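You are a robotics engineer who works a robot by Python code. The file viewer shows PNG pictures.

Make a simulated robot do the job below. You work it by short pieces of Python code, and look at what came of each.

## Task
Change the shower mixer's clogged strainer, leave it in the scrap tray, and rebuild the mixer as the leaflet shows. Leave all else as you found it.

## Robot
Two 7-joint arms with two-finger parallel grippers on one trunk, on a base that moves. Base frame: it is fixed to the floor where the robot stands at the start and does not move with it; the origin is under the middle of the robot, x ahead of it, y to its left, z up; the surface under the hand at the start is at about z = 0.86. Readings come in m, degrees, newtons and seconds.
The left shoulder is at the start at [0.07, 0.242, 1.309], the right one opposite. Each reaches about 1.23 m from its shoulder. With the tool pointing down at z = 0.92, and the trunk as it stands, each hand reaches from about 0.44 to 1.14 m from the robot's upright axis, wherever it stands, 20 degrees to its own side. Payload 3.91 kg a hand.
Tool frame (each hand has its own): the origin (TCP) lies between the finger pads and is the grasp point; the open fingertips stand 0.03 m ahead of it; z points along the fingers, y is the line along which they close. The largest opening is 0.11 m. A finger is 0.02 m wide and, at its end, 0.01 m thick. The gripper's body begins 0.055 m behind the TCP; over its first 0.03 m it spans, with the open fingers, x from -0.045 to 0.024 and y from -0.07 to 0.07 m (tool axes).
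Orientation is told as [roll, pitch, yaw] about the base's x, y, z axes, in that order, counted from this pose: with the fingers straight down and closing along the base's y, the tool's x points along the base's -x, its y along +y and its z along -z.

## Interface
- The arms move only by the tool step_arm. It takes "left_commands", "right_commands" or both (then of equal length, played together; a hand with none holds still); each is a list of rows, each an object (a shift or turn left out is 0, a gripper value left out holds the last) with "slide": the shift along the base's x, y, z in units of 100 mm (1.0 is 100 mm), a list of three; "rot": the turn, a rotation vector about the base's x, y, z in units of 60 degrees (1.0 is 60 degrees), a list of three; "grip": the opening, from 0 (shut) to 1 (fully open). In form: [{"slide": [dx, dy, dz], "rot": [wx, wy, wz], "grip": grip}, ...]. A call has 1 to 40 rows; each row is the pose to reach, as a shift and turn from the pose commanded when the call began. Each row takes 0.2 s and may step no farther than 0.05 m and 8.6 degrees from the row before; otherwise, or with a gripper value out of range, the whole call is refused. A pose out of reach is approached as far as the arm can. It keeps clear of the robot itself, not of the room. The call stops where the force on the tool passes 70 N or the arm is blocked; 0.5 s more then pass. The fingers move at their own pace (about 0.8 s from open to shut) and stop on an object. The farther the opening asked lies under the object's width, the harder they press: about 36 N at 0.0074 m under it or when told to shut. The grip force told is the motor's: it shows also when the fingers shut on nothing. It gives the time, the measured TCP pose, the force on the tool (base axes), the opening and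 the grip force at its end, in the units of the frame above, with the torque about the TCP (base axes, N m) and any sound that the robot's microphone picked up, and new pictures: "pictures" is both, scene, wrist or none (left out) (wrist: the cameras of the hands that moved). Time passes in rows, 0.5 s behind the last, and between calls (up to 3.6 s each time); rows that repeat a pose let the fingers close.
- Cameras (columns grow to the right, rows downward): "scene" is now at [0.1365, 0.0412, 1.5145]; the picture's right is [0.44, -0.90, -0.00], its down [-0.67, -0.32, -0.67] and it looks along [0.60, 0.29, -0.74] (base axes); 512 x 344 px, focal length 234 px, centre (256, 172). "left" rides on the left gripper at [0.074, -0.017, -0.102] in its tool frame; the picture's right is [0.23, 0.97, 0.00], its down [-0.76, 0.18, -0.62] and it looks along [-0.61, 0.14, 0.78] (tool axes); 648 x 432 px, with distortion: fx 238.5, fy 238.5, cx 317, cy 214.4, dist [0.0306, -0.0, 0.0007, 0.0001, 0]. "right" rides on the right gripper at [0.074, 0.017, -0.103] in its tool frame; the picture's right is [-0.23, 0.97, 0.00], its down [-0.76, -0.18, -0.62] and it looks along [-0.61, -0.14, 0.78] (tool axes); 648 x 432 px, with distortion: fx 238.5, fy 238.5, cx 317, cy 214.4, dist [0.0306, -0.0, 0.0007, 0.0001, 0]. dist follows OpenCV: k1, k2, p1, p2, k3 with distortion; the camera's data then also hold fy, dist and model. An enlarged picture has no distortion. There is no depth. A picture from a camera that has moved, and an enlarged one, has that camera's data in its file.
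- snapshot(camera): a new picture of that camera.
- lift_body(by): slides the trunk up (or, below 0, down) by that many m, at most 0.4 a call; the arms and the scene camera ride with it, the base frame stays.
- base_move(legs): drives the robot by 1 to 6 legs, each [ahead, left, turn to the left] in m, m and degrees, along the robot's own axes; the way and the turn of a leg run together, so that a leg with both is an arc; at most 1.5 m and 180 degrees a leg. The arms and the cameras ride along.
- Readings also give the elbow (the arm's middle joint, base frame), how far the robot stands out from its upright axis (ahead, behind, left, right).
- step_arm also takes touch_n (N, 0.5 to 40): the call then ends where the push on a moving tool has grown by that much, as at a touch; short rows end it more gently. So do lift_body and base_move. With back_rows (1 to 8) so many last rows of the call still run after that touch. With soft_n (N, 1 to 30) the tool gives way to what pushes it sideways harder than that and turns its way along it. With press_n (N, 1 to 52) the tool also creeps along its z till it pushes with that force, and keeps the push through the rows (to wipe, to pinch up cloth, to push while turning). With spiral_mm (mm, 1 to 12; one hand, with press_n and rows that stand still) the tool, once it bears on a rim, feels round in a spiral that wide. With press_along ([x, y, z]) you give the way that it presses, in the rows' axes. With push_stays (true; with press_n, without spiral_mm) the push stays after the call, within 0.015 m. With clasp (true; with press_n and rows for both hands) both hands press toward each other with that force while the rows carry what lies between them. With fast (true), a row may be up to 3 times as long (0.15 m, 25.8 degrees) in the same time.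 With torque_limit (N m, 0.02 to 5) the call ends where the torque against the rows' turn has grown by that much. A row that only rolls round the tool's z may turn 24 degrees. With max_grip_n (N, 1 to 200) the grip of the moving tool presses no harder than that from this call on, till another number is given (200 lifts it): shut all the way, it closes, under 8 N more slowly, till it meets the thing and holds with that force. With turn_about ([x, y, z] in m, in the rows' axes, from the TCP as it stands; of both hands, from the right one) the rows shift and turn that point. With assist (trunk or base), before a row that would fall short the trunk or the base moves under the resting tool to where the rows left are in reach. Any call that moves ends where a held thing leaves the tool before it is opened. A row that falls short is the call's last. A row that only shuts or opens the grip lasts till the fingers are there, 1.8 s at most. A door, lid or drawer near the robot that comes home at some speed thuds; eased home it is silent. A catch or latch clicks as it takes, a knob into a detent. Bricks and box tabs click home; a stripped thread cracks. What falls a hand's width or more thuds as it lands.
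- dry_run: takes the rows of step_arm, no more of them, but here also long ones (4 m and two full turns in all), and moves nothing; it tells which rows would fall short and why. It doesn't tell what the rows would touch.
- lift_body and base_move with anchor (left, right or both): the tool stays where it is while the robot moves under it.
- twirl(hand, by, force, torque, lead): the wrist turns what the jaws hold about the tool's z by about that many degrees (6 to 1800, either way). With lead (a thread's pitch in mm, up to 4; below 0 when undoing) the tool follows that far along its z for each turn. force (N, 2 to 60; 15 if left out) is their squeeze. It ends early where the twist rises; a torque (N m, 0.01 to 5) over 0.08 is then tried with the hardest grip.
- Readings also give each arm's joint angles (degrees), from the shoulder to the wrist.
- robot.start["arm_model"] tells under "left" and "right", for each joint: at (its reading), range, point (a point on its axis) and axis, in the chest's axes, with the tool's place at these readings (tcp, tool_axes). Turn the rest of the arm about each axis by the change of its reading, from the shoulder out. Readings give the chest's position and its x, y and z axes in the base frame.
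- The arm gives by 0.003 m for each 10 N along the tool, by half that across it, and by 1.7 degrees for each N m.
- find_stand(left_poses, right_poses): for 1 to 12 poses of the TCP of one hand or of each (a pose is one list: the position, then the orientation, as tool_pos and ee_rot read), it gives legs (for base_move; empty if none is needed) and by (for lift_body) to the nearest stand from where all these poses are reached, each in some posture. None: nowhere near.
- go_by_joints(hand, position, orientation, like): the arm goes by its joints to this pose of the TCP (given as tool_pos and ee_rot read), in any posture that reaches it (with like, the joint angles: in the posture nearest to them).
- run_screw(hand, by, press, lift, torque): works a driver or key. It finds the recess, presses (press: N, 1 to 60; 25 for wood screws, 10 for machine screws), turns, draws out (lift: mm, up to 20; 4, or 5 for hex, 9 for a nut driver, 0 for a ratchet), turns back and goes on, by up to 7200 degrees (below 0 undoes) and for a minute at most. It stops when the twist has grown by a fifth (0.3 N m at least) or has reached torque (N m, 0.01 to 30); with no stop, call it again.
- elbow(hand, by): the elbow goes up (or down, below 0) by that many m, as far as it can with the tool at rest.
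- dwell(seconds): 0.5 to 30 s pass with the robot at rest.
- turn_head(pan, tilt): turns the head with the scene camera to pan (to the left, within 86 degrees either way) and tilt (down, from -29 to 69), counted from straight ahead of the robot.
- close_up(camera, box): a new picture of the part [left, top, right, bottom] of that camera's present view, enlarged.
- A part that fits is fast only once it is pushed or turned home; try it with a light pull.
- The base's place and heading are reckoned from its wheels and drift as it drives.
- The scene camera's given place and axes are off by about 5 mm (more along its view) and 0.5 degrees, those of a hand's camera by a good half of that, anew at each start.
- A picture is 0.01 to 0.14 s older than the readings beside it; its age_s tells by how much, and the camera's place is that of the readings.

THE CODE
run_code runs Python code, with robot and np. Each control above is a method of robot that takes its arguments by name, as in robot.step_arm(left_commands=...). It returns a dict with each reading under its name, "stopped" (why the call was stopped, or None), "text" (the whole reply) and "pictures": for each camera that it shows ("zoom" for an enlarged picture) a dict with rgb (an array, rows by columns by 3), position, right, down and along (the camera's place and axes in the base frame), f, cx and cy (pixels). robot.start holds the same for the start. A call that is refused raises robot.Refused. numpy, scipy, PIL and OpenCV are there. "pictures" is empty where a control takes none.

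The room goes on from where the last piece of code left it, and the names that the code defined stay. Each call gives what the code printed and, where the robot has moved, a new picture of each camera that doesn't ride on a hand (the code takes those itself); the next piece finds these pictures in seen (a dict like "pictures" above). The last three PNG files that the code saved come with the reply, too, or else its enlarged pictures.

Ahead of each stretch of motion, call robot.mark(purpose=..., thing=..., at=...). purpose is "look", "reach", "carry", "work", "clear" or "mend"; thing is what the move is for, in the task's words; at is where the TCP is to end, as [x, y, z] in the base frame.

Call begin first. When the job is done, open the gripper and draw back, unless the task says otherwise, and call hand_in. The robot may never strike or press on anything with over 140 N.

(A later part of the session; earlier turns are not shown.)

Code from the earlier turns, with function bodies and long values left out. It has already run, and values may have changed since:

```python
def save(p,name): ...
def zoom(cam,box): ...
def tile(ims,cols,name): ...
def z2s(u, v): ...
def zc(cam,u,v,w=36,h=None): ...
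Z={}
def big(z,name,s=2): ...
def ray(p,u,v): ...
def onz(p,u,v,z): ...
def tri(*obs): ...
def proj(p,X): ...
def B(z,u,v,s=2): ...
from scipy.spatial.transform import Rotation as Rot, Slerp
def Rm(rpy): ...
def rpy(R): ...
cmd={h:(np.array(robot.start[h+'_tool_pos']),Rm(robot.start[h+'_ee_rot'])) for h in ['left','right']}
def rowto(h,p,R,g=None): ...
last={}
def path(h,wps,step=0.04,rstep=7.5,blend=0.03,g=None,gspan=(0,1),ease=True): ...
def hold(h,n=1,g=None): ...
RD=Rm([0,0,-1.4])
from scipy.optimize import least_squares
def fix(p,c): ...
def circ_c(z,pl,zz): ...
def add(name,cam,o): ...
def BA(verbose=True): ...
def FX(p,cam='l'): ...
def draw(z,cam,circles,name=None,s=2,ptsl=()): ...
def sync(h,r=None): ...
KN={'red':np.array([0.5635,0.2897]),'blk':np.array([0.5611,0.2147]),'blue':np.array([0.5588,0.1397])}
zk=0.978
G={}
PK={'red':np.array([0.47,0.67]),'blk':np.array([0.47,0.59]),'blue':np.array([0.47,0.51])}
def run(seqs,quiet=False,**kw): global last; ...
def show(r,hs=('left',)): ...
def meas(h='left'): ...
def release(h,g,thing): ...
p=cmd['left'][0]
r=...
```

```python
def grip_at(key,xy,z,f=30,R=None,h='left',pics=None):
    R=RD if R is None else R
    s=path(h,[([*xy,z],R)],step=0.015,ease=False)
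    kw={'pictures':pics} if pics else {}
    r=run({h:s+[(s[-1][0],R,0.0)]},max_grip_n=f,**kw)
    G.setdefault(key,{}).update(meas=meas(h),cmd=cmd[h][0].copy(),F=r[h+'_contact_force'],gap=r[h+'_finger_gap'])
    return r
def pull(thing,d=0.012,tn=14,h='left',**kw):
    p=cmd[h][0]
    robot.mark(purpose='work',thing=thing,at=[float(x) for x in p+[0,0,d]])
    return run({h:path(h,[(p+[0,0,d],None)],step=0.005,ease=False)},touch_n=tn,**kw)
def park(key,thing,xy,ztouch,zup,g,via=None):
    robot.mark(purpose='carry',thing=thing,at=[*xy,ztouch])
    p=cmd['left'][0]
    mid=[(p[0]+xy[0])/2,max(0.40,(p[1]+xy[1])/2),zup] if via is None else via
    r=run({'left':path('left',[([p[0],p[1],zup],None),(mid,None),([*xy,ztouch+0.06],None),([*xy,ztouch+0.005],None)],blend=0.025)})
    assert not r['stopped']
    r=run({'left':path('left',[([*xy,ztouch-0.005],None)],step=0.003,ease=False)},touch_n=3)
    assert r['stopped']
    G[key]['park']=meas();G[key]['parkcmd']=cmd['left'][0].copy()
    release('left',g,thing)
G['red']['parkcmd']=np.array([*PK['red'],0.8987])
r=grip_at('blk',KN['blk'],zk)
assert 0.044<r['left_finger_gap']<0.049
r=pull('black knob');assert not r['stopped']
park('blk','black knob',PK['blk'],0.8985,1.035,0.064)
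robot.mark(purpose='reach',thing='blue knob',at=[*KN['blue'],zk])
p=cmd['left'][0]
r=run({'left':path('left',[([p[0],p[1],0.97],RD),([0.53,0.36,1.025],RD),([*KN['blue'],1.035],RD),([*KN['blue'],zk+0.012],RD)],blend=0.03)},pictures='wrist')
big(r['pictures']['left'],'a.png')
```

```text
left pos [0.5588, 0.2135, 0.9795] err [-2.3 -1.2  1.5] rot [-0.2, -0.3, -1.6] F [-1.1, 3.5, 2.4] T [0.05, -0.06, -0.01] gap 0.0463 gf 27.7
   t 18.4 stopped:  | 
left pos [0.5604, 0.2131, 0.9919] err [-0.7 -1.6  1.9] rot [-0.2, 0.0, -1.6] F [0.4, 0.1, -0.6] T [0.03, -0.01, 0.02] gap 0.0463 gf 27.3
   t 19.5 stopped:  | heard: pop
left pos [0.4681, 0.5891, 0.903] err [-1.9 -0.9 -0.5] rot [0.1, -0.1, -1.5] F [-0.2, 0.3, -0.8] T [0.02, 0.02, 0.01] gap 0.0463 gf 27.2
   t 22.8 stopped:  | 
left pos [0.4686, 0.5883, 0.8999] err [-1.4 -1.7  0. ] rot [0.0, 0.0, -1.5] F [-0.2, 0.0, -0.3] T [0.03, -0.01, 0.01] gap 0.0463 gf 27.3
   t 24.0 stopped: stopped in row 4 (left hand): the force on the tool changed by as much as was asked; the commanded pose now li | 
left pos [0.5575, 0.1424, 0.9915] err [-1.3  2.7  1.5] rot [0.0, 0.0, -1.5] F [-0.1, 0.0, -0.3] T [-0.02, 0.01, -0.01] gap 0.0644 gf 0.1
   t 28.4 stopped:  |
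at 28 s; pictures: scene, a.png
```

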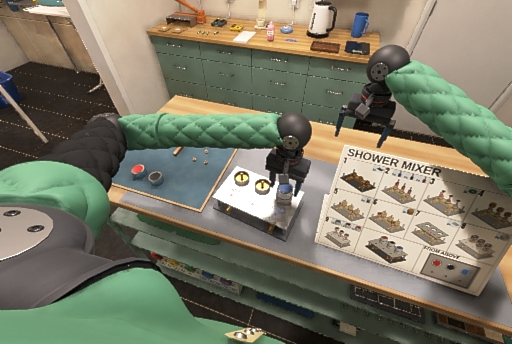

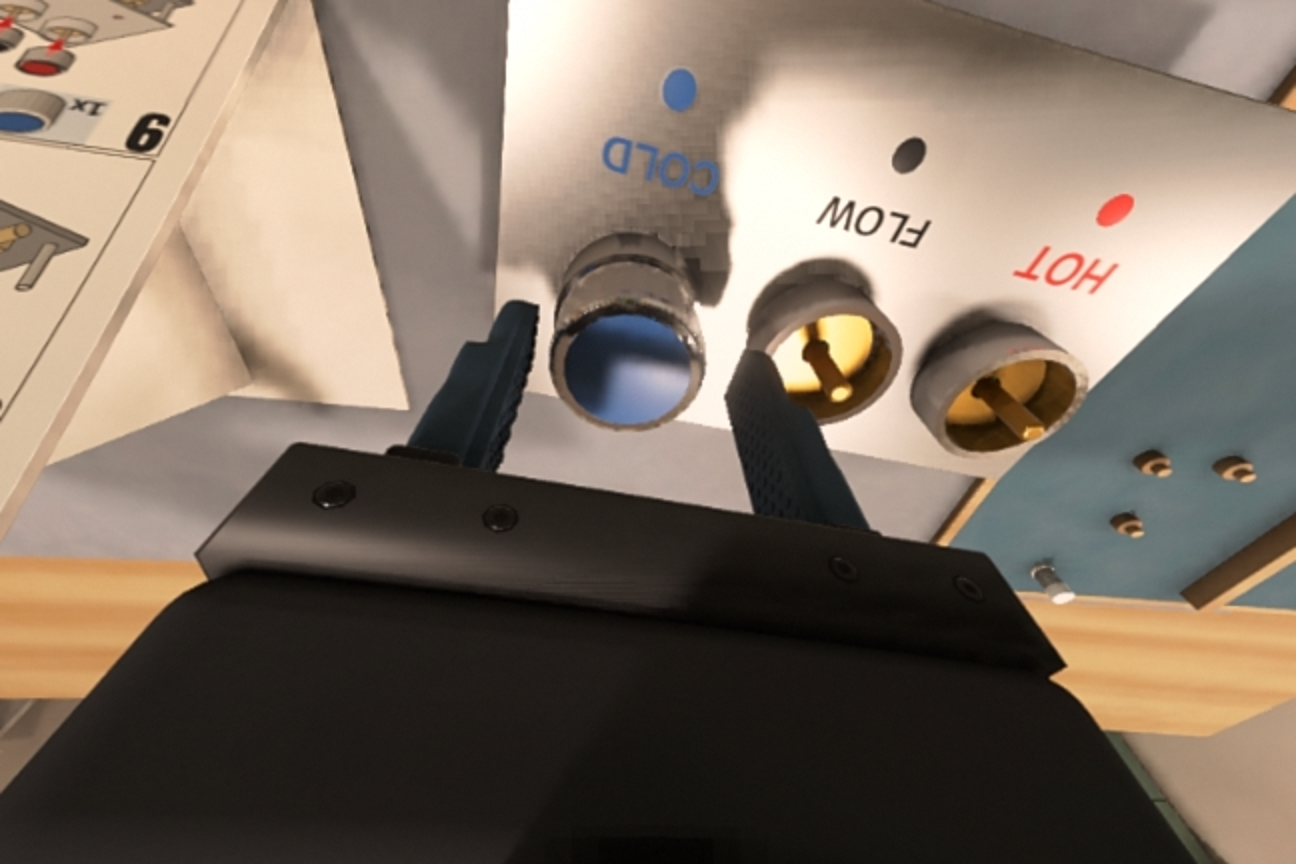

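```python
Z['st1']=zc('left',455,180,105);big(Z['st1'],'b.png')
r=grip_at('blue',KN['blue'],zk)
assert 0.044<r['left_finger_gap']<0.049
r=pull('blue knob');assert not r['stopped']
park('blue','blue knob',PK['blue'],0.8985,1.03,0.066)
zc_=0.954
robot.mark(purpose='reach',thing='hot collar',at=[*KN['red'],zc_])
p=cmd['left'][0]
r=run({'left':path('left',[([p[0],p[1],0.97],RD),([0.53,0.38,1.01],RD),([*KN['red'],1.015],RD),([*KN['red'],zc_+0.014],RD)],blend=0.03)},pictures='wrist')
big(r['pictures']['left'],'a.png')
```

```text
left pos [0.5586, 0.1399, 0.9773] err [-0.2  0.2 -0.7] rot [0.0, 0.2, -1.6] F [0.5, -4.7, -0.1] T [0.03, -0.06, 0.0] gap 0.0465 gf 28.4
   t 29.7 stopped:  | 
left pos [0.5585, 0.1403, 0.9885] err [-0.3  0.6 -1.5] rot [-0.2, 0.1, -1.5] F [0.0, -1.4, -1.2] T [-0.08, 0.01, -0.04] gap 0.0465 gf 28.6
   t 30.7 stopped:  | heard: pop
left pos [0.4682, 0.5106, 0.9033] err [-1.8  0.6 -0.2] rot [0.0, 0.3, -1.6] F [0.2, 0.1, -1.1] T [0.0, -0.01, 0.0] gap 0.0465 gf 27.8
   t 33.9 stopped:  | 
left pos [0.468, 0.5097, 0.898] err [-2.  -0.3  0. ] rot [0.0, 0.3, -1.6] F [-0.3, 0.9, 0.1] T [-0.01, 0.0, 0.05] gap 0.0465 gf 28.6
   t 35.2 stopped: stopped in row 4 (left hand): the force on the tool changed by as much as was asked; the commanded pose now li | 
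left pos [0.5628, 0.2905, 0.9678] err [-0.7  0.8 -0.2] rot [0.0, 0.4, -1.6] F [-0.6, -0.1, 0.2] T [0.02, -0.02, -0.01] gap 0.0665 gf 0.1
   t 38.3 stopped:  |
at 38 s; pictures: scene, b.png, a.png
```

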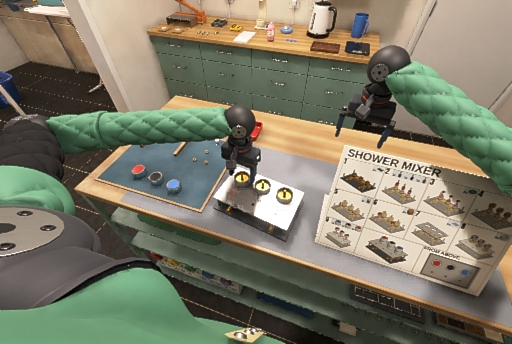

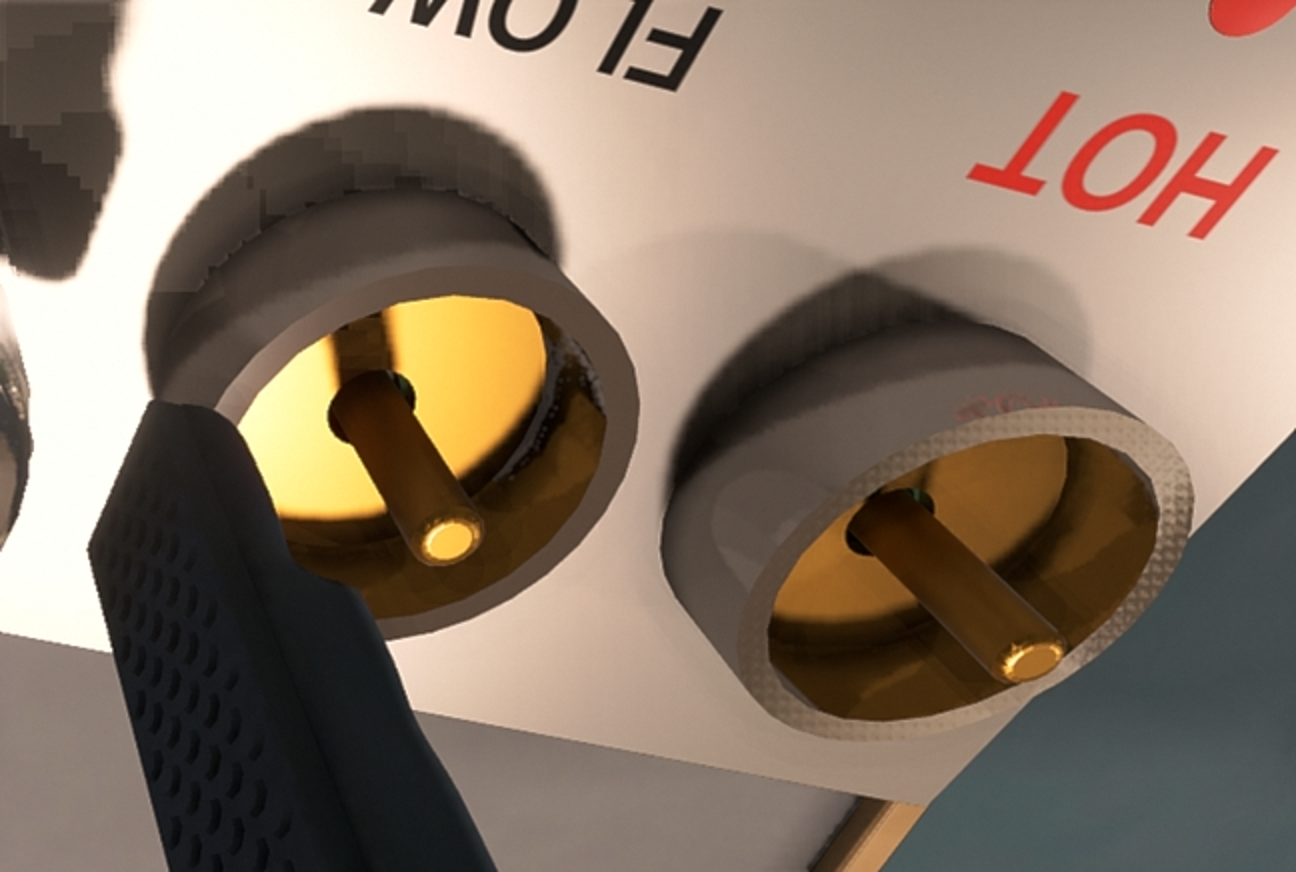

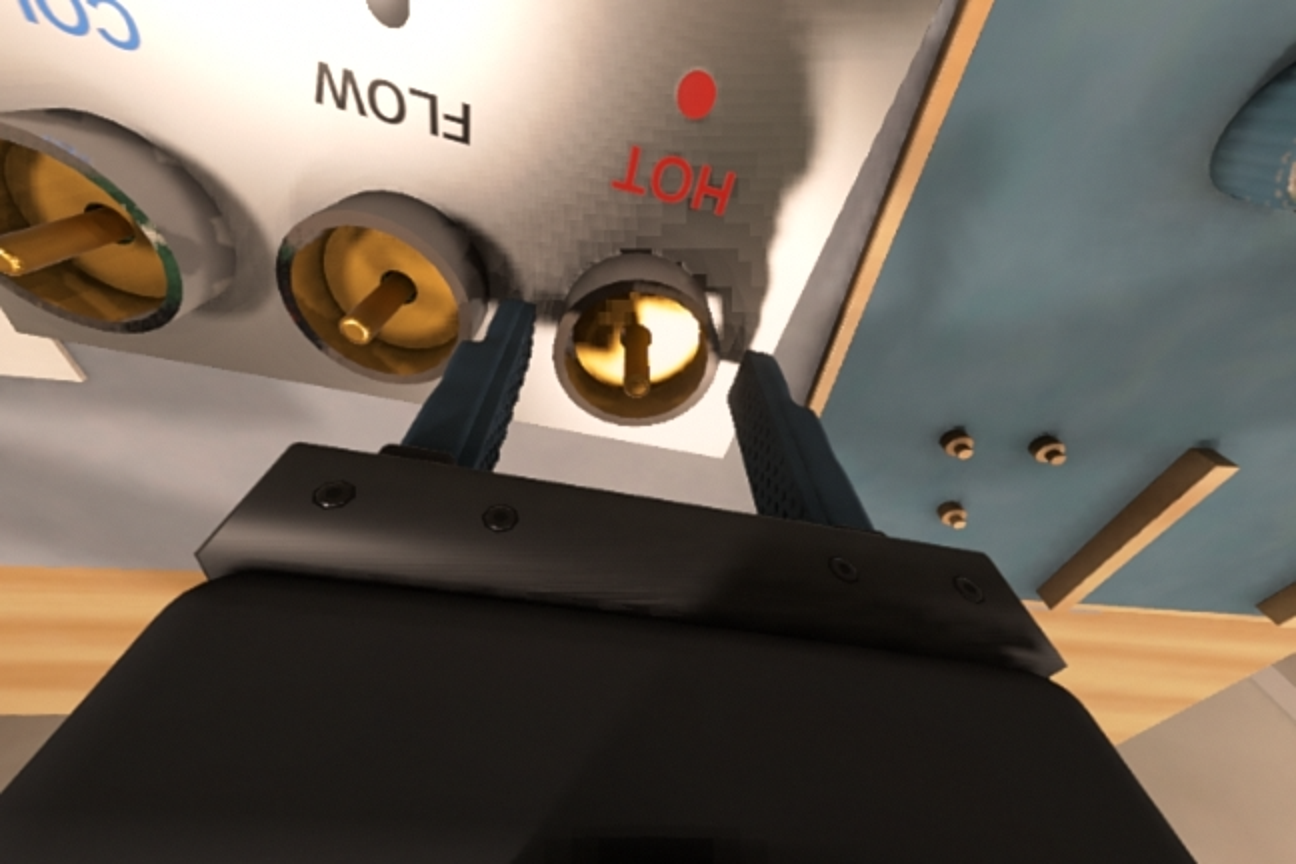

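```python
Z['st2']=zc('left',250,150,130)
r=grip_at('c_red',KN['red'],zc_,f=25)
assert 0.047<r['left_finger_gap']<0.053
r=pull('hot collar',tn=12,pictures='wrist')
big(r['pictures']['left'],'a.png');big(Z['st2'],'b.png')
```

```text
left pos [0.5619, 0.2894, 0.9553] err [-1.6 -0.3  1.3] rot [0.0, 0.1, -1.5] F [0.5, -1.4, 2.6] T [0.02, 0.05, 0.01] gap 0.0507 gf 21.4
   t 39.8 stopped:  | 
left pos [0.5622, 0.2904, 0.966] err [-1.3  0.7  0. ] rot [-0.1, 0.1, -1.5] F [-0.6, 0.9, -0.6] T [-0.01, -0.01, 0.01] gap 0.0507 gf 21.2
   t 41.1 stopped:  |
at 41 s; pictures: scene, a.png, b.png
```

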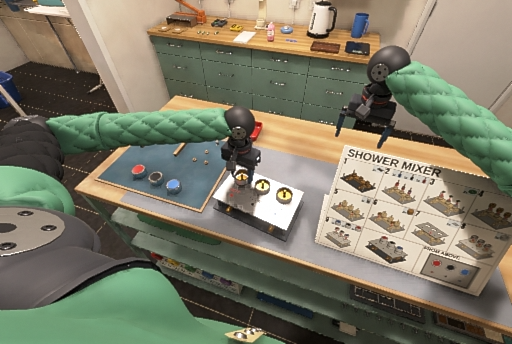

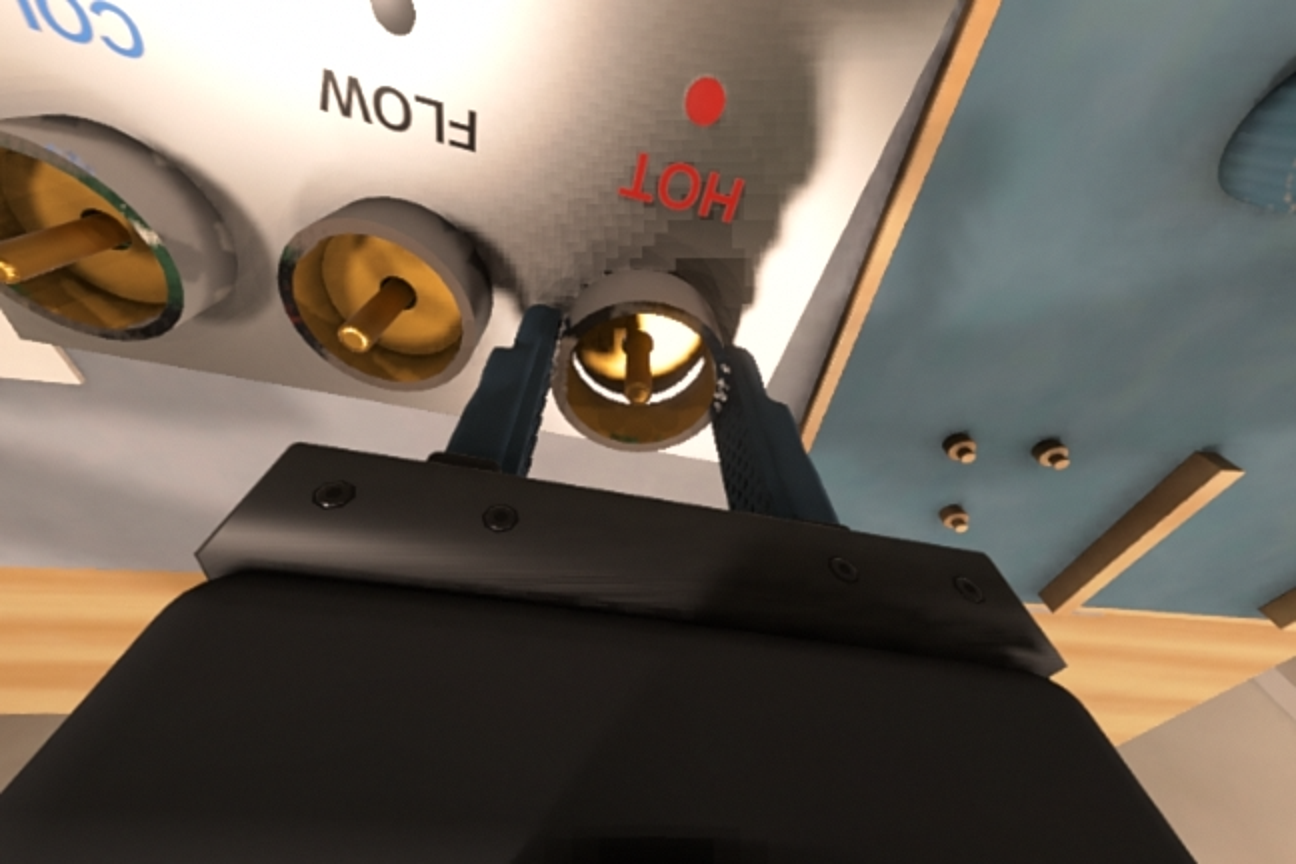

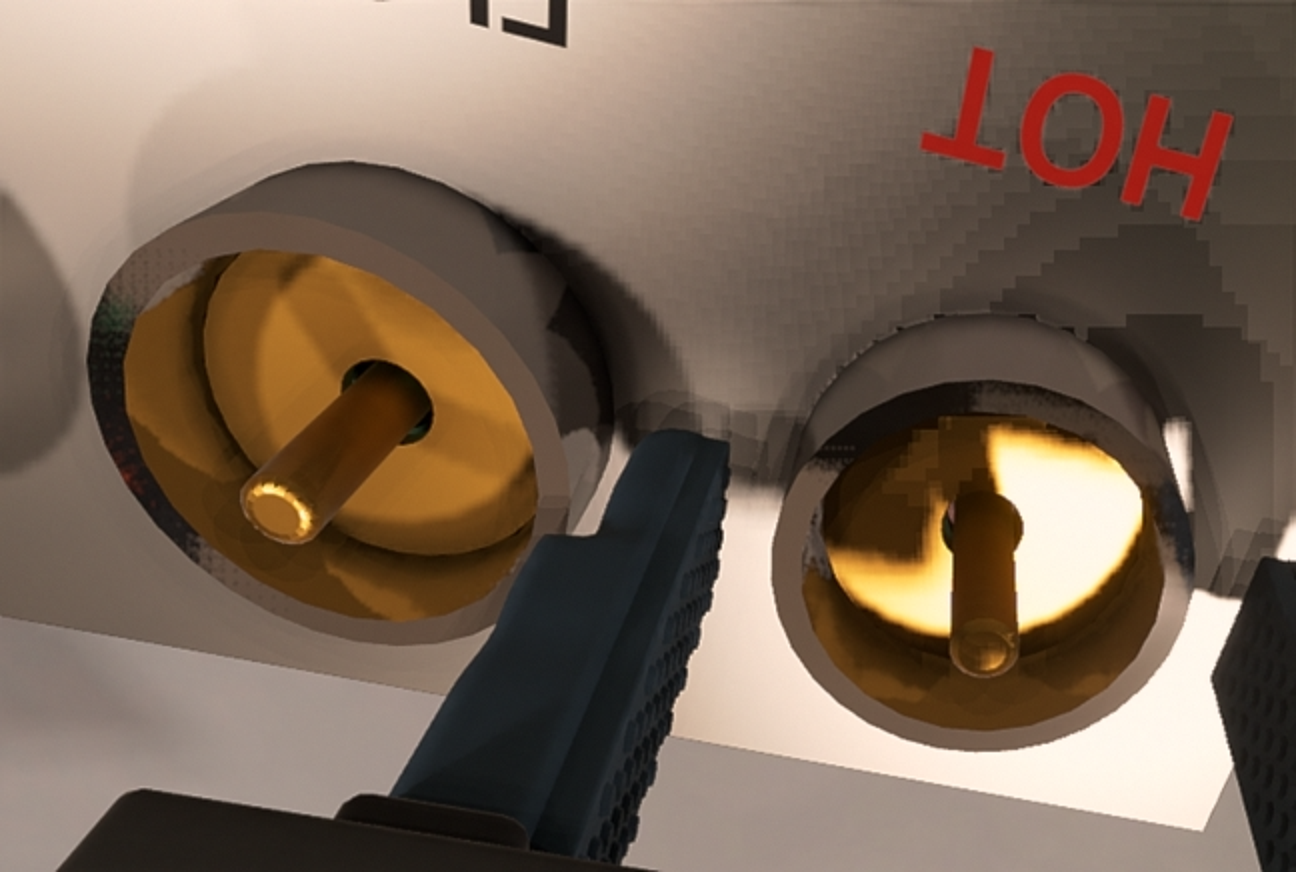

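```python
PK.update({'c_red':np.array([0.535,0.67]),'c_blk':np.array([0.535,0.59]),'c_blue':np.array([0.535,0.51])})
def reach(thing,xy,z,zup,above=0.014,R=None,g=None,pics=None,via=None):
    R=RD if R is None else R
    robot.mark(purpose='reach',thing=thing,at=[*map(float,xy),z])
    p=cmd['left'][0]
    mid=[(p[0]+xy[0])/2,max(0.38,(p[1]+xy[1])/2),zup] if via is None else via
    z0=max(p[2]+0.06,0.96) if p[2]<0.93 else zup
    z1=zup if z>0.93 else z+0.07
    kw={'pictures':pics} if pics else {}
    r=run({'left':path('left',[([p[0],p[1],z0],None),(mid,R),([*xy,z1],R),([*xy,z+above],R)],blend=0.025,g=g,gspan=(0.3,1))},**kw)
    assert not r['stopped']
    return r
park('c_red','hot collar',PK['c_red'],0.8985,1.028,0.066)
reach('flow collar',KN['blk'],zc_,1.015)
r=grip_at('c_blk',KN['blk'],zc_,f=25)
assert 0.047<r['left_finger_gap']<0.053
r=pull('flow collar',tn=12);assert not r['stopped']
park('c_blk','flow collar',PK['c_blk'],0.8985,1.028,0.066)
r=reach('cold collar',KN['blue'],zc_,1.015,pics='wrist')
big(r['pictures']['left'],'a.png')
Z['st3']=zc('left',480,180,115);big(Z['st3'],'b.png')
```

```text
left pos [0.5336, 0.6689, 0.903] err [-1.4 -1.1 -0.5] rot [-0.1, 0.1, -1.5] F [-0.2, -0.8, 0.4] T [-0.01, 0.02, 0.01] gap 0.0507 gf 21.3
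   t 44.3 stopped:  | 
left pos [0.5341, 0.6701, 0.8986] err [-0.9  0.1  0. ] rot [-0.1, 0.1, -1.5] F [-0.7, 0.1, 0.3] T [0.03, -0.01, 0.02] gap 0.0507 gf 21.0
   t 45.6 stopped: stopped in row 4 (left hand): the force on the tool changed by as much as was asked; the commanded pose now li | 
left pos [0.5574, 0.2138, 0.9685] err [-3.7 -0.9  0.5] rot [-0.1, 0.2, -1.5] F [0.5, -0.1, -0.4] T [-0.05, -0.01, -0.01] gap 0.0659 gf 0.0
   t 49.6 stopped:  | 
left pos [0.5607, 0.2149, 0.9554] err [-0.4  0.2  1.4] rot [-0.1, 0.2, -1.6] F [-0.1, 0.0, 5.1] T [0.06, 0.0, 0.02] gap 0.0505 gf 21.4
   t 51.0 stopped:  | 
left pos [0.5612, 0.2162, 0.9663] err [0.1 1.5 0.3] rot [-0.1, 0.2, -1.6] F [0.3, -0.1, 0.6] T [-0.02, 0.0, 0.0] gap 0.0505 gf 21.1
   t 52.0 stopped:  | 
left pos [0.5337, 0.5897, 0.9029] err [-1.3 -0.3 -0.6] rot [-0.2, 0.2, -1.6] F [0.0, -0.3, -0.3] T [0.01, -0.03, 0.0] gap 0.0505 gf 21.3
   t 55.2 stopped:  | 
left pos [0.5339, 0.5886, 0.8977] err [-1.1 -1.4  0. ] rot [-0.2, 0.2, -1.6] F [0.6, -0.6, -0.2] T [0.01, 0.0, 0.0] gap 0.0505 gf 21.4
   t 56.5 stopped: stopped in row 4 (left hand): the force on the tool changed by as much as was asked; the commanded pose now li | 
left pos [0.557, 0.1388, 0.9669] err [-1.8 -0.9 -1.1] rot [-0.2, 0.3, -1.6] F [-0.4, -0.6, -0.4] T [-0.02, -0.01, 0.0] gap 0.0654 gf 0.1
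   t 60.6 stopped:  |
at 61 s; pictures: scene, a.png, b.png
```

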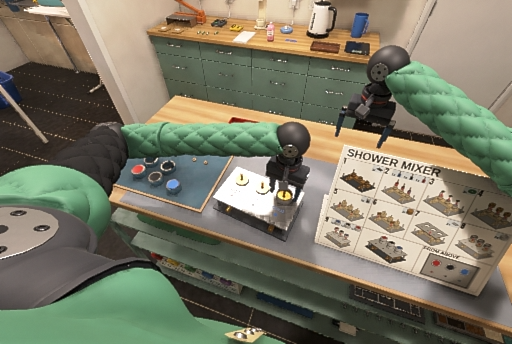

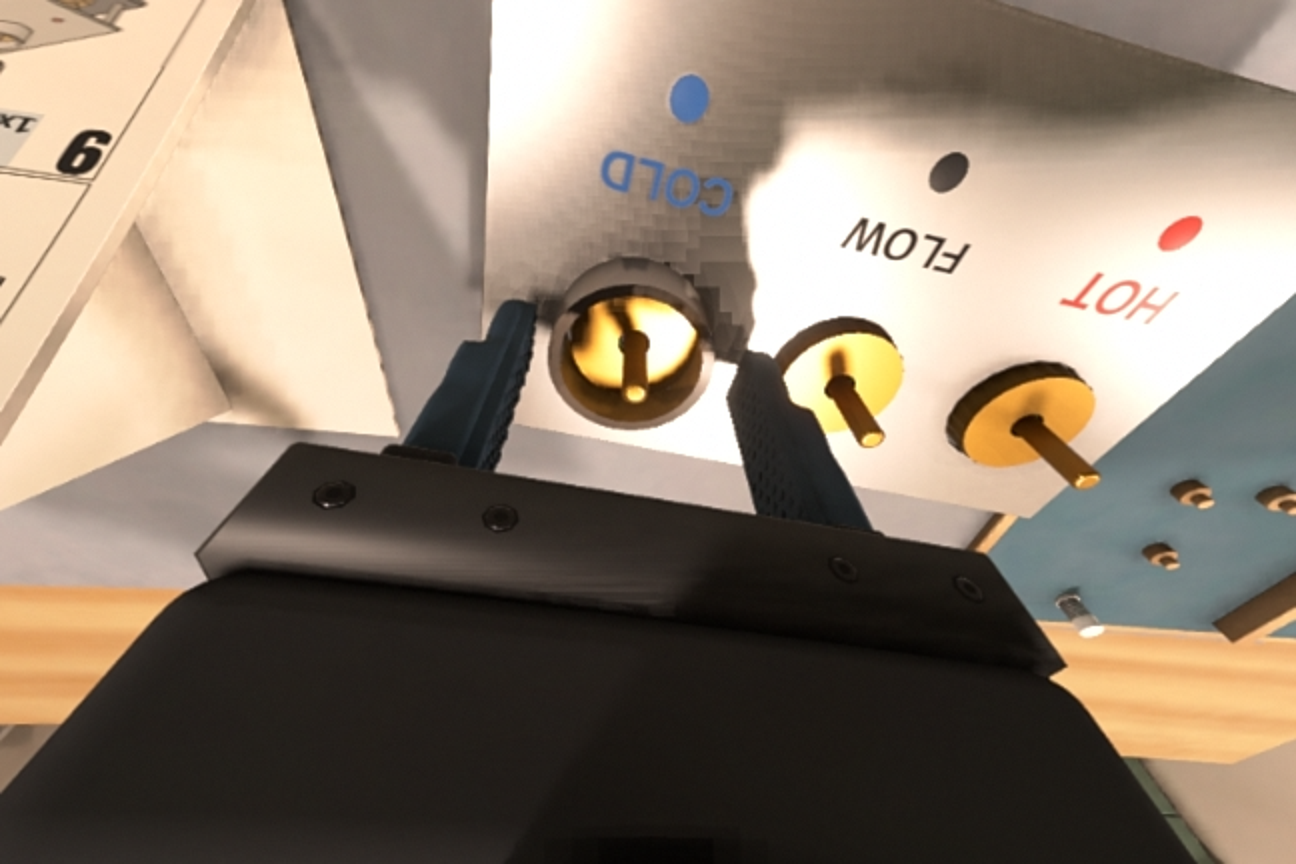

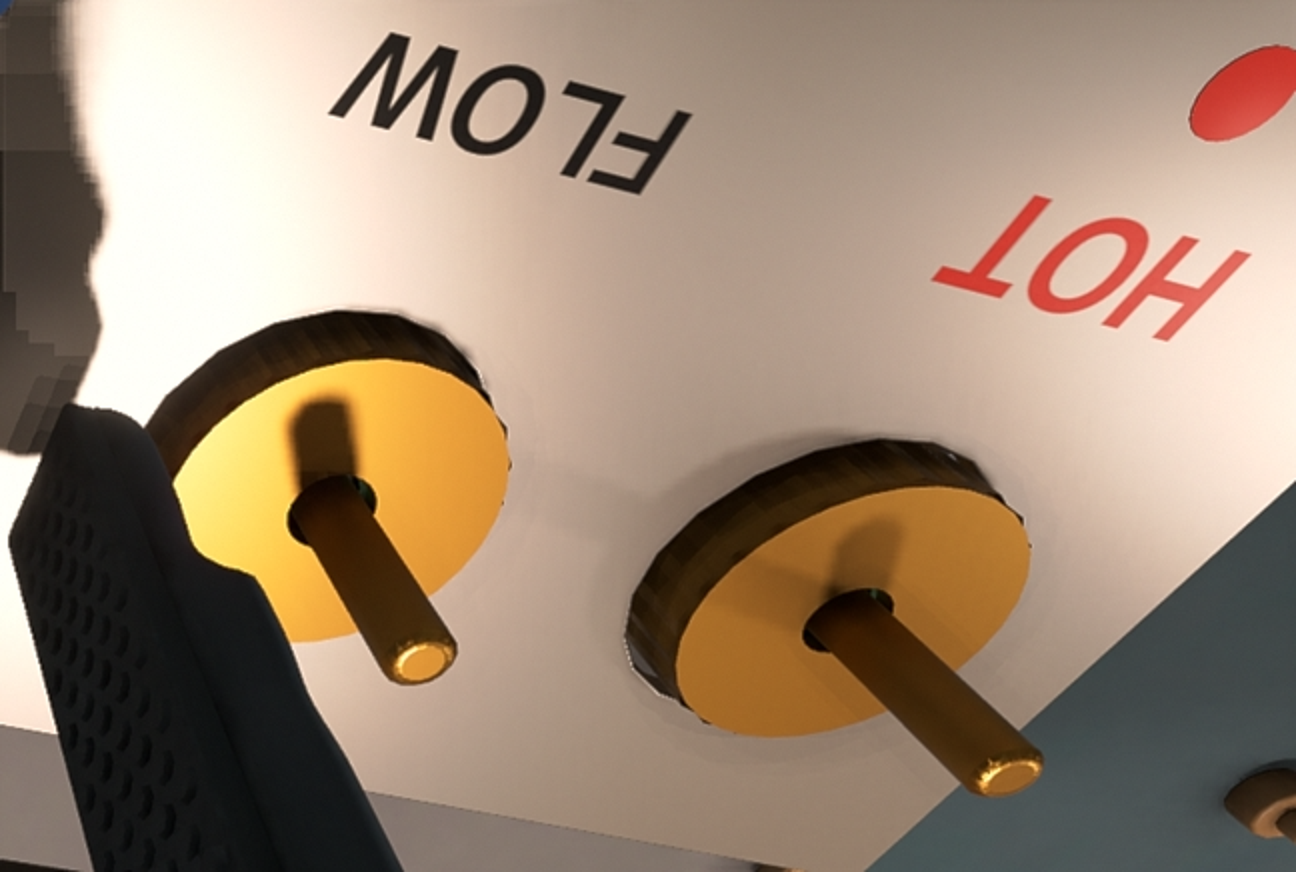

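```python
r=grip_at('c_blue',KN['blue'],zc_,f=25)
assert 0.047<r['left_finger_gap']<0.053
r=pull('cold collar',tn=12);assert not r['stopped']
park('c_blue','cold collar',PK['c_blue'],0.898,1.028,0.066)
p=cmd['left'][0]
r=run({'left':path('left',[([p[0],p[1],0.97],RD),([0.52,0.48,1.03],RD)],blend=0.025)},pictures='wrist')
W2=r['pictures']['left'];big(W2,'a.png')
Z['p1']=zc('scene',258,200,60);big(Z['p1'],'b.png')
print(r['text'])
```

```text
left pos [0.558, 0.1397, 0.9556] err [-0.8  0.   1.6] rot [0.0, -0.1, -1.4] F [-0.6, -1.0, 5.5] T [0.06, 0.01, 0.03] gap 0.0506 gf 22.1
   t 61.7 stopped:  | 
left pos [0.5567, 0.1403, 0.9649] err [-2.1  0.6 -1.1] rot [-0.1, -0.1, -1.4] F [0.0, -0.4, -0.4] T [-0.04, 0.02, 0.03] gap 0.0506 gf 21.5
   t 62.8 stopped:  | 
left pos [0.5341, 0.5097, 0.9029] err [-0.9 -0.3 -0.1] rot [0.0, 0.0, -1.4] F [-0.4, 0.6, 0.6] T [-0.01, 0.01, -0.03] gap 0.0506 gf 21.8
   t 66.1 stopped:  | 
left pos [0.5335, 0.5096, 0.8978] err [-1.5 -0.4  0. ] rot [0.0, -0.1, -1.4] F [-0.4, 0.5, -0.6] T [0.0, 0.03, 0.01] gap 0.0506 gf 21.8
   t 67.3 stopped: stopped in row 4 (left hand): the force on the tool changed by as much as was asked; the commanded pose now li | 
left pos [0.5188, 0.4796, 1.0281] err [-1.2 -0.4 -1.9] rot [-0.1, 0.0, -1.4] F [-0.9, -0.5, 0.0] T [-0.01, 0.01, -0.02] gap 0.0656 gf 0.1
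   t 69.5 stopped:  | 
time_s: 69.5
left_tool_pos: [0.5188, 0.4796, 1.0281]
left_ee_rot: [-0.1, 0.0, -1.4]
left_contact_force: [-0.9, -0.5, 0.0]
left_ft_torque: [-0.01, 0.01, -0.02]
left_finger_gap: 0.0656
left_finger_force: 0.1
left_joint angles: [46.7, 88.2, -57.4, 130.4, 81.7, -82.4, 40.9]
left_elbow: [0.1199, 0.782, 1.2942]
right_tool_pos: [0.7461, -0.0091, 1.095]
right_ee_rot: [-0.1, 0.1, 0.0]
right_contact_force: [-0.5, -0.3, -0.4]
right_ft_torque: [0.01, 0.01, 0.02]
right_finger_gap: 0.11
right_finger_force: 0.1
right_joint angles: [68.6, 25.9, -65.1, 103.1, 73.6, -108.2, 70.2]
right_elbow: [0.5437, -0.4484, 1.1461]
left joints allow a turn about the tool's z of: [210.0, -130.0]
trunk travel left (down, up): [-0.758, 0.182]
robot x, y, heading: [0.0022, -0.0042, -0.0]
stands out: [0.804, 0.27, 0.871, 0.534]
chest position: [0.0097, 0.0041, 1.3127]
chest axes: [[1.0, 0.0, -0.0078], [-0.0001, 1.0, -0.0031], [0.0078, 0.0031, 1.0]]
head pan, tilt: [25.9, 47.3]
at 70 s; pictures: scene, a.png, b.png
```

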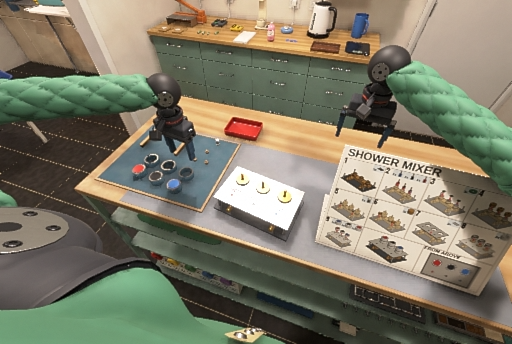

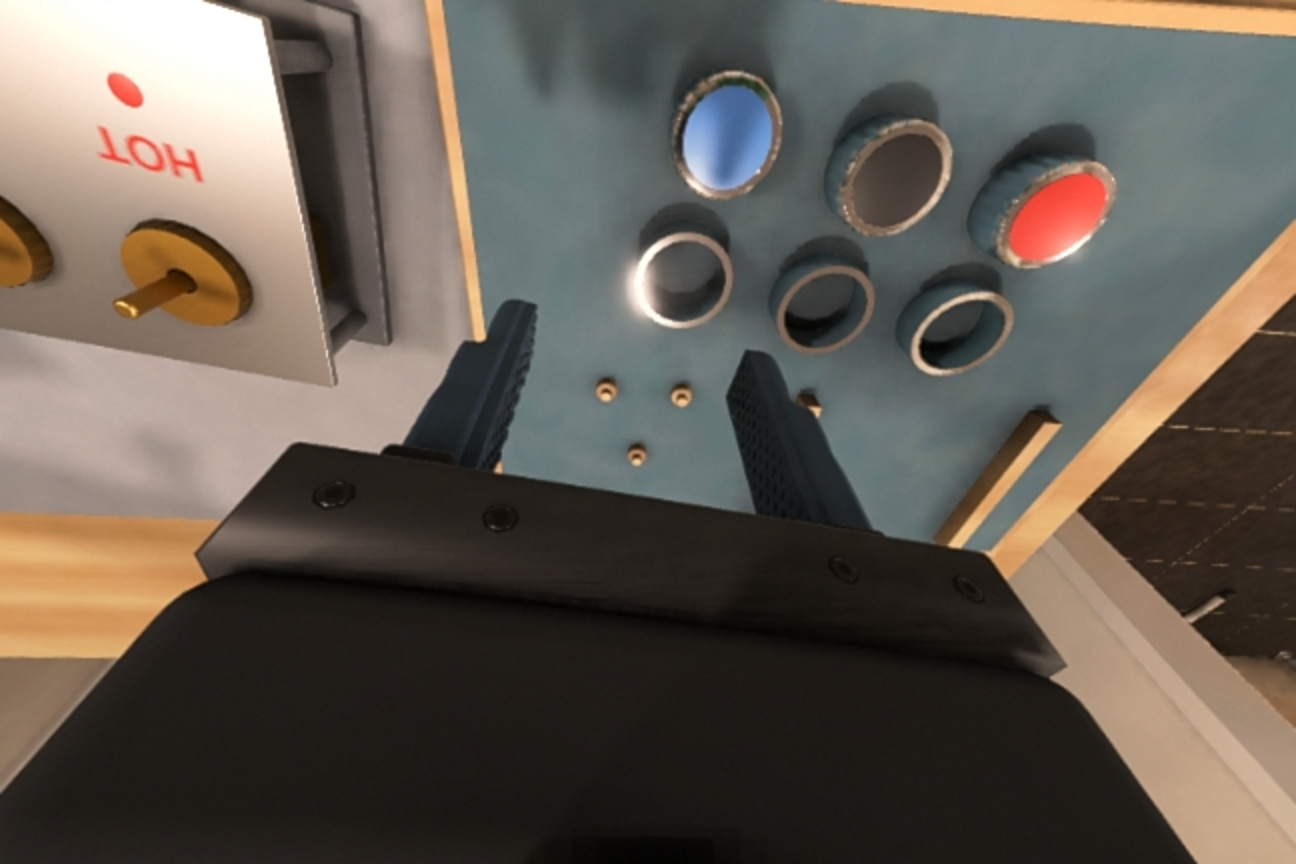

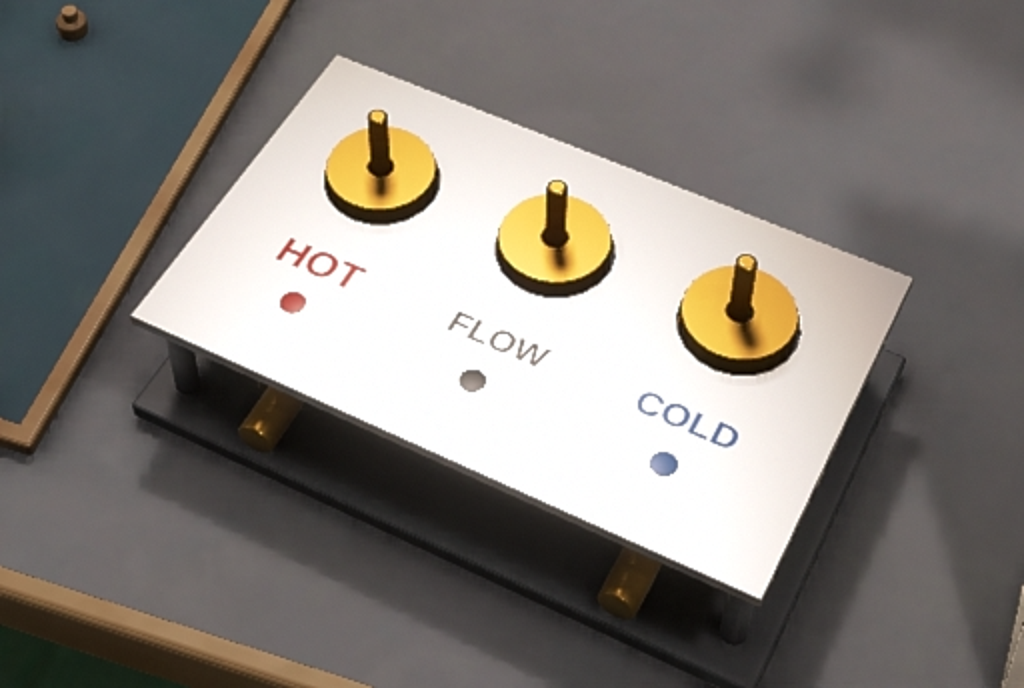

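```python
def intool(p,uv,tp,tR,axis,val,s=2):
    o,d=ray(*B(p,*uv,s));o=tR.T@(o-tp);d=tR.T@d
    return o+d*(val-o[axis])/d[axis]
tp,tR=meas(),Rm(last['left_ee_rot'])
for uv in [(295,443),(987,553)]: print(intool(FX(W2),uv,tp,tR,2,-0.055))
for uv in [(197,555),(1066,665)]: print(intool(FX(W2),uv,tp,tR,0,0.02),intool(FX(W2),uv,tp,tR,0,0.024))
# overlay a box on the right gripper
tpR,tRR=np.array(last['right_tool_pos']),Rm(last['right_ee_rot'])
g=zc('scene',368,100,60)
P=[tpR+tRR@[x,y,z] for x in [0.02] for y in [-0.06,-0.055,-0.05,0.05,0.055,0.06] for z in [-0.055,-0.075,-0.10,-0.12]]+[tpR+tRR@[0.01,y,0.03] for y in [-0.055,0.055]]
draw(g,'s',[],'a.png',ptsl=P)
AM=robot.start['arm_model'];print(AM['right'])
def FK(h,q,r=None):
    r=r or last;m=AM[h];Rr=np.eye(3);t=np.zeros(3);J=[]
    for a,p,at,qi in zip(m['axis'],m['point'],m['at'],q):
        a=np.array(a);a=a/np.linalg.norm(a);p=np.array(p);J.append(Rr@p+t)
        Ri=Rot.from_rotvec(a*np.radians(qi-at)).as_matrix()
        t=Rr@(p-Ri@p)+t;Rr=Rr@Ri
    Cc=np.array(r['chest axes']).T;c=np.array(r['chest position'])
    return c+Cc@(Rr@m['tcp']+t),Cc@Rr@np.array(m['tool_axes']).T,[c+Cc@j for j in J]
print(FK('left',last['left_joint angles'])[:2],FK('right',last['right_joint angles']))
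```

```text
[ 0.0225 -0.0547 -0.055 ]
[ 0.0221  0.0514 -0.055 ]
[ 0.02   -0.0563 -0.0714] [ 0.024  -0.0536 -0.0739]
[ 0.02    0.0539 -0.0717] [ 0.024   0.0484 -0.0742]
{'at': [68.83, 26.01, -64.95, 103.3, 73.79, -108.35, 70.33], 'range': [[-66.0, 170.0], [-23.0, 147.0], [-147.0, 147.0], [2.0, 144.0], [-164.0, 164.0], [-115.0, 115.0], [-172.0, 172.0]], 'point': [[0.0589, -0.1606, 0.0007], [0.0589, -0.2472, 0.0004], [0.1953, -0.3182, -0.0514], [0.5329, -0.4536, -0.1626], [0.6179, -0.32, -0.1199], [0.7244, -0.0171, -0.0095], [0.7253, -0.0168, -0.0645]], 'axis': [[0.0, -1.0, -0.0036], [-0.3532, 0.0034, -0.9355], [0.8408, -0.4374, -0.319], [0.1463, -0.3839, 0.9117], [0.3138, 0.892, 0.3252], [0.9417, -0.3362, 0.0135], [0.0164, 0.0058, -0.9998]], 'slides': [False, False, False, False, False, False, False], 'tcp': [0.7275, -0.016, -0.1995], 'tool_axes': [[-0.9999, -0.0004, -0.0164], [-0.0005, 1.0, 0.0058], [0.0164, 0.0058, -0.9998]]}
(array([0.5095, 0.476 , 1.0369]), array([[-0.9997,  0.0258,  0.0088],
       [ 0.0259,  0.9997,  0.002 ],
       [-0.0088,  0.0022, -1.    ]])) (array([ 0.736 , -0.0114,  1.1033]), array([[-1.    , -0.0012,  0.006 ],
       [-0.0011,  1.    ,  0.0021],
       [-0.006 ,  0.0021, -1.    ]]), [array([ 0.0686, -0.1565,  1.3134]), array([ 0.0686, -0.2431,  1.3134]), array([ 0.2045, -0.314 ,  1.2602]), array([ 0.5411, -0.449 ,  1.1452]), array([ 0.6267, -0.3152,  1.186 ]), array([ 0.7349, -0.0118,  1.2933]), array([ 0.7352, -0.0117,  1.2383])])
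at 70 s; pictures: a.png
```

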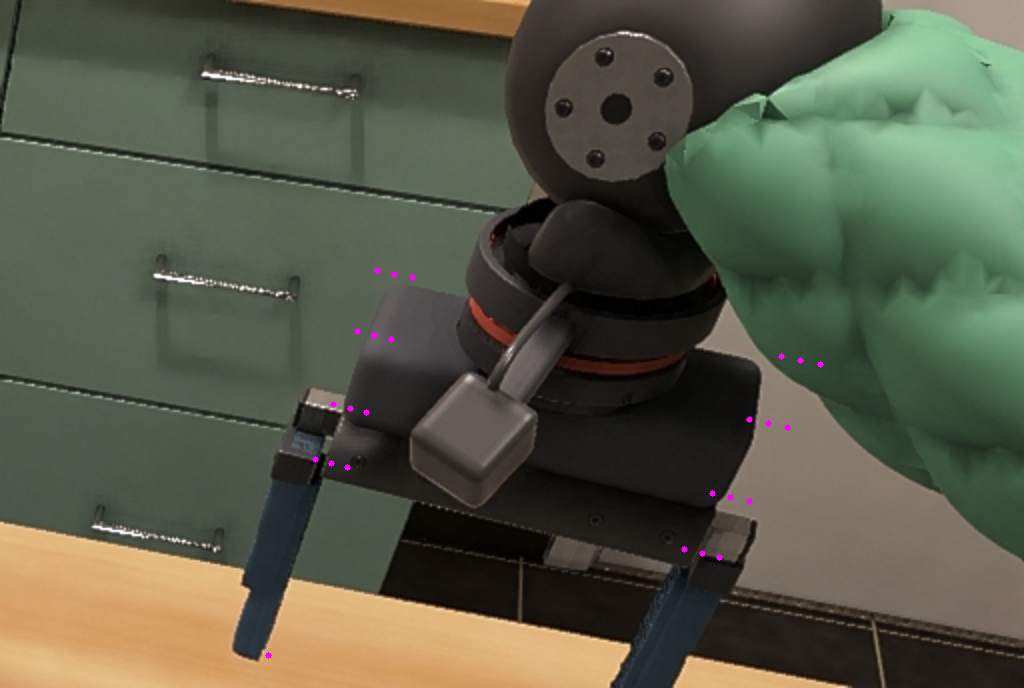

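```python
Sc=FX(seen['scene'],'s')
BL=onz(Sc,316.5,241,0.862);BR=onz(Sc,480,296,0.862)
o,d=ray(Sc,346,144);e=(BR-BL)/np.linalg.norm(BR-BL)
t=(BL-o)@e/(d@e);print(BL,BR,'TL',o+t*d)
for zz in [1.04,1.06,1.08,1.1,1.12]: print(onz(Sc,346,144,zz),onz(Sc,447,163,zz))
# recalibrate FK offset
def FK2(h,q):
    p,R,J=FK(h,q);return p,R,J
def IK(h,p,R,q0,w=0.01):
    lo,hi=np.array(AM[h]['range']).T
    def res(q):
        a,b,_=FK(h,q);return np.r_[(a-p)*100,Rot.from_matrix(b@R.T).as_rotvec()*20,(q-q0)*w*0.05]
    s=least_squares(res,np.clip(q0,lo+.1,hi-.1),bounds=(lo,hi));return s.x,np.linalg.norm(s.fun[:6])
def Rpinch(yaw,sgn,pitch=0):
    zt=np.array([1.,0,0]);yt=np.array([0,0,1.])*sgn
    return Rot.from_euler('z',yaw,degrees=True).as_matrix()@Rot.from_euler('y',pitch,degrees=True).as_matrix()@np.stack([np.cross(yt,zt),yt,zt],1)
rng=np.random.default_rng(0)
lo,hi=np.array(AM['right']['range']).T
for yaw in [0,35]:
  for sgn in [1,-1]:
    print('yaw',yaw,'sgn',sgn);sol=[]
    for i in range(25):
        q,e=IK('right',np.array([0.465,0.217,0.918]),Rpinch(yaw,sgn),rng.uniform(lo,hi),w=0.001)
        if e<0.05: sol.append(q)
    for q in sorted(sol,key=lambda q:(q[5]>0,q[0]))[::2]: print(np.round(q),FK('right',q)[2][3])
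```

```text
[0.4921 0.0076 0.862 ] [ 0.5259 -0.4081  0.862 ] TL [0.667  0.0218 1.0983]
[0.7419 0.0202 1.04  ] [ 0.7826 -0.2539  1.04  ]
[0.7162 0.0208 1.06  ] [ 0.7552 -0.2418  1.06  ]
[0.6905 0.0213 1.08  ] [ 0.7278 -0.2297  1.08  ]
[0.6648 0.0219 1.1   ] [ 0.7004 -0.2176  1.1   ]
[0.6391 0.0224 1.12  ] [ 0.6729 -0.2056  1.12  ]
yaw 0 sgn 1
[  32.    7.  -94.  112.  -60. -101.  169.] [ 0.3557 -0.273   0.8545]
[-18. -10. -51. 112.  87.  45. -24.] [-0.0741 -0.1234  0.8043]
[  46.    5. -106.  112.  132.  114.   -2.] [ 0.4519 -0.2512  0.9301]
yaw 0 sgn -1
[ -33.  -23.  -41.  112. -112.  -25.  -17.] [-0.1706 -0.0092  0.8869]
[ -33.  -23.  -41.  112. -112.  -25.  -17.] [-0.1704 -0.0094  0.8867]
[ -3.  -0. -63. 112. -83. -64. -24.] [ 0.0536 -0.2078  0.7727]
[ 21.   7. -84. 112. -68. -90. -17.] [ 0.2625 -0.2712  0.8079]
[  48.    4. -108.  112.  -46. -115.   -0.] [ 0.4627 -0.2465  0.9412]
[-33. -23. -41. 112.  68.  25. 164.] [-0.1706 -0.0092  0.8869]
[-10.  -4. -58. 112.  93.  57. 156.] [-0.0018 -0.1767  0.78  ]
[ 17.   6. -81. 112. 110.  87. 162.] [ 0.2361 -0.2676  0.7984]
yaw 35 sgn 1
[-33. -23. -30. 121.  40. -24.  18.] [-0.1751 -0.0143  0.8867]
[-33. -23. -30. 121.  40. -24.  18.] [-0.1751 -0.0143  0.8867]
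[-28. -15. -35. 121.  23. -19.  41.] [-0.148  -0.0815  0.8435]
[-10.   5. -51. 121. -41. -25. 124.] [ 0.0009 -0.2598  0.7758]
[  57.   14. -115.  121.  -45.  -82. -172.] [ 0.5087 -0.3414  1.0125]
[ -27.  -13.  -36.  121. -164.   18. -131.] [-0.1381 -0.0999  0.8332]
[ -27.  -13.  -36.  121. -164.   18. -131.] [-0.1381 -0.0999  0.8332]
[ -27.  -13.  -36.  121. -164.   18. -131.] [-0.1381 -0.0999  0.8332]
[ 26.  19. -85. 121. 126.  57. -15.] [ 0.2987 -0.3871  0.8441]
[  47.   18. -105.  121.  131.   74.    0.] [ 0.4486 -0.3719  0.9488]
yaw 35 sgn -1
[ -33.  -22.  -31.  121.   37.  -23. -159.] [-0.1715 -0.0258  0.8786]
[ -25.  -11.  -37.  121.   10.  -17. -123.] [-0.1286 -0.1159  0.8248]
[-12.   3. -49. 121. -38. -23. -62.] [-0.018  -0.2441  0.7783]
[ -7.   7. -54. 121. -45. -28. -50.] [ 0.0249 -0.2781  0.7742]
[ 12.  17. -72. 121. -54. -45. -25.] [ 0.1938 -0.3646  0.8001]
[ 34.  20. -92. 121. -53. -63.  -9.] [ 0.3562 -0.3888  0.8776]
[  49.   17. -107.  121.  -49.  -75.    1.] [ 0.4581 -0.3683  0.9578]
[  57.   14. -115.  121.  135.   82. -172.] [ 0.5086 -0.3415  1.0124]
at 70 s; pictures: none, as the robot has not moved
```

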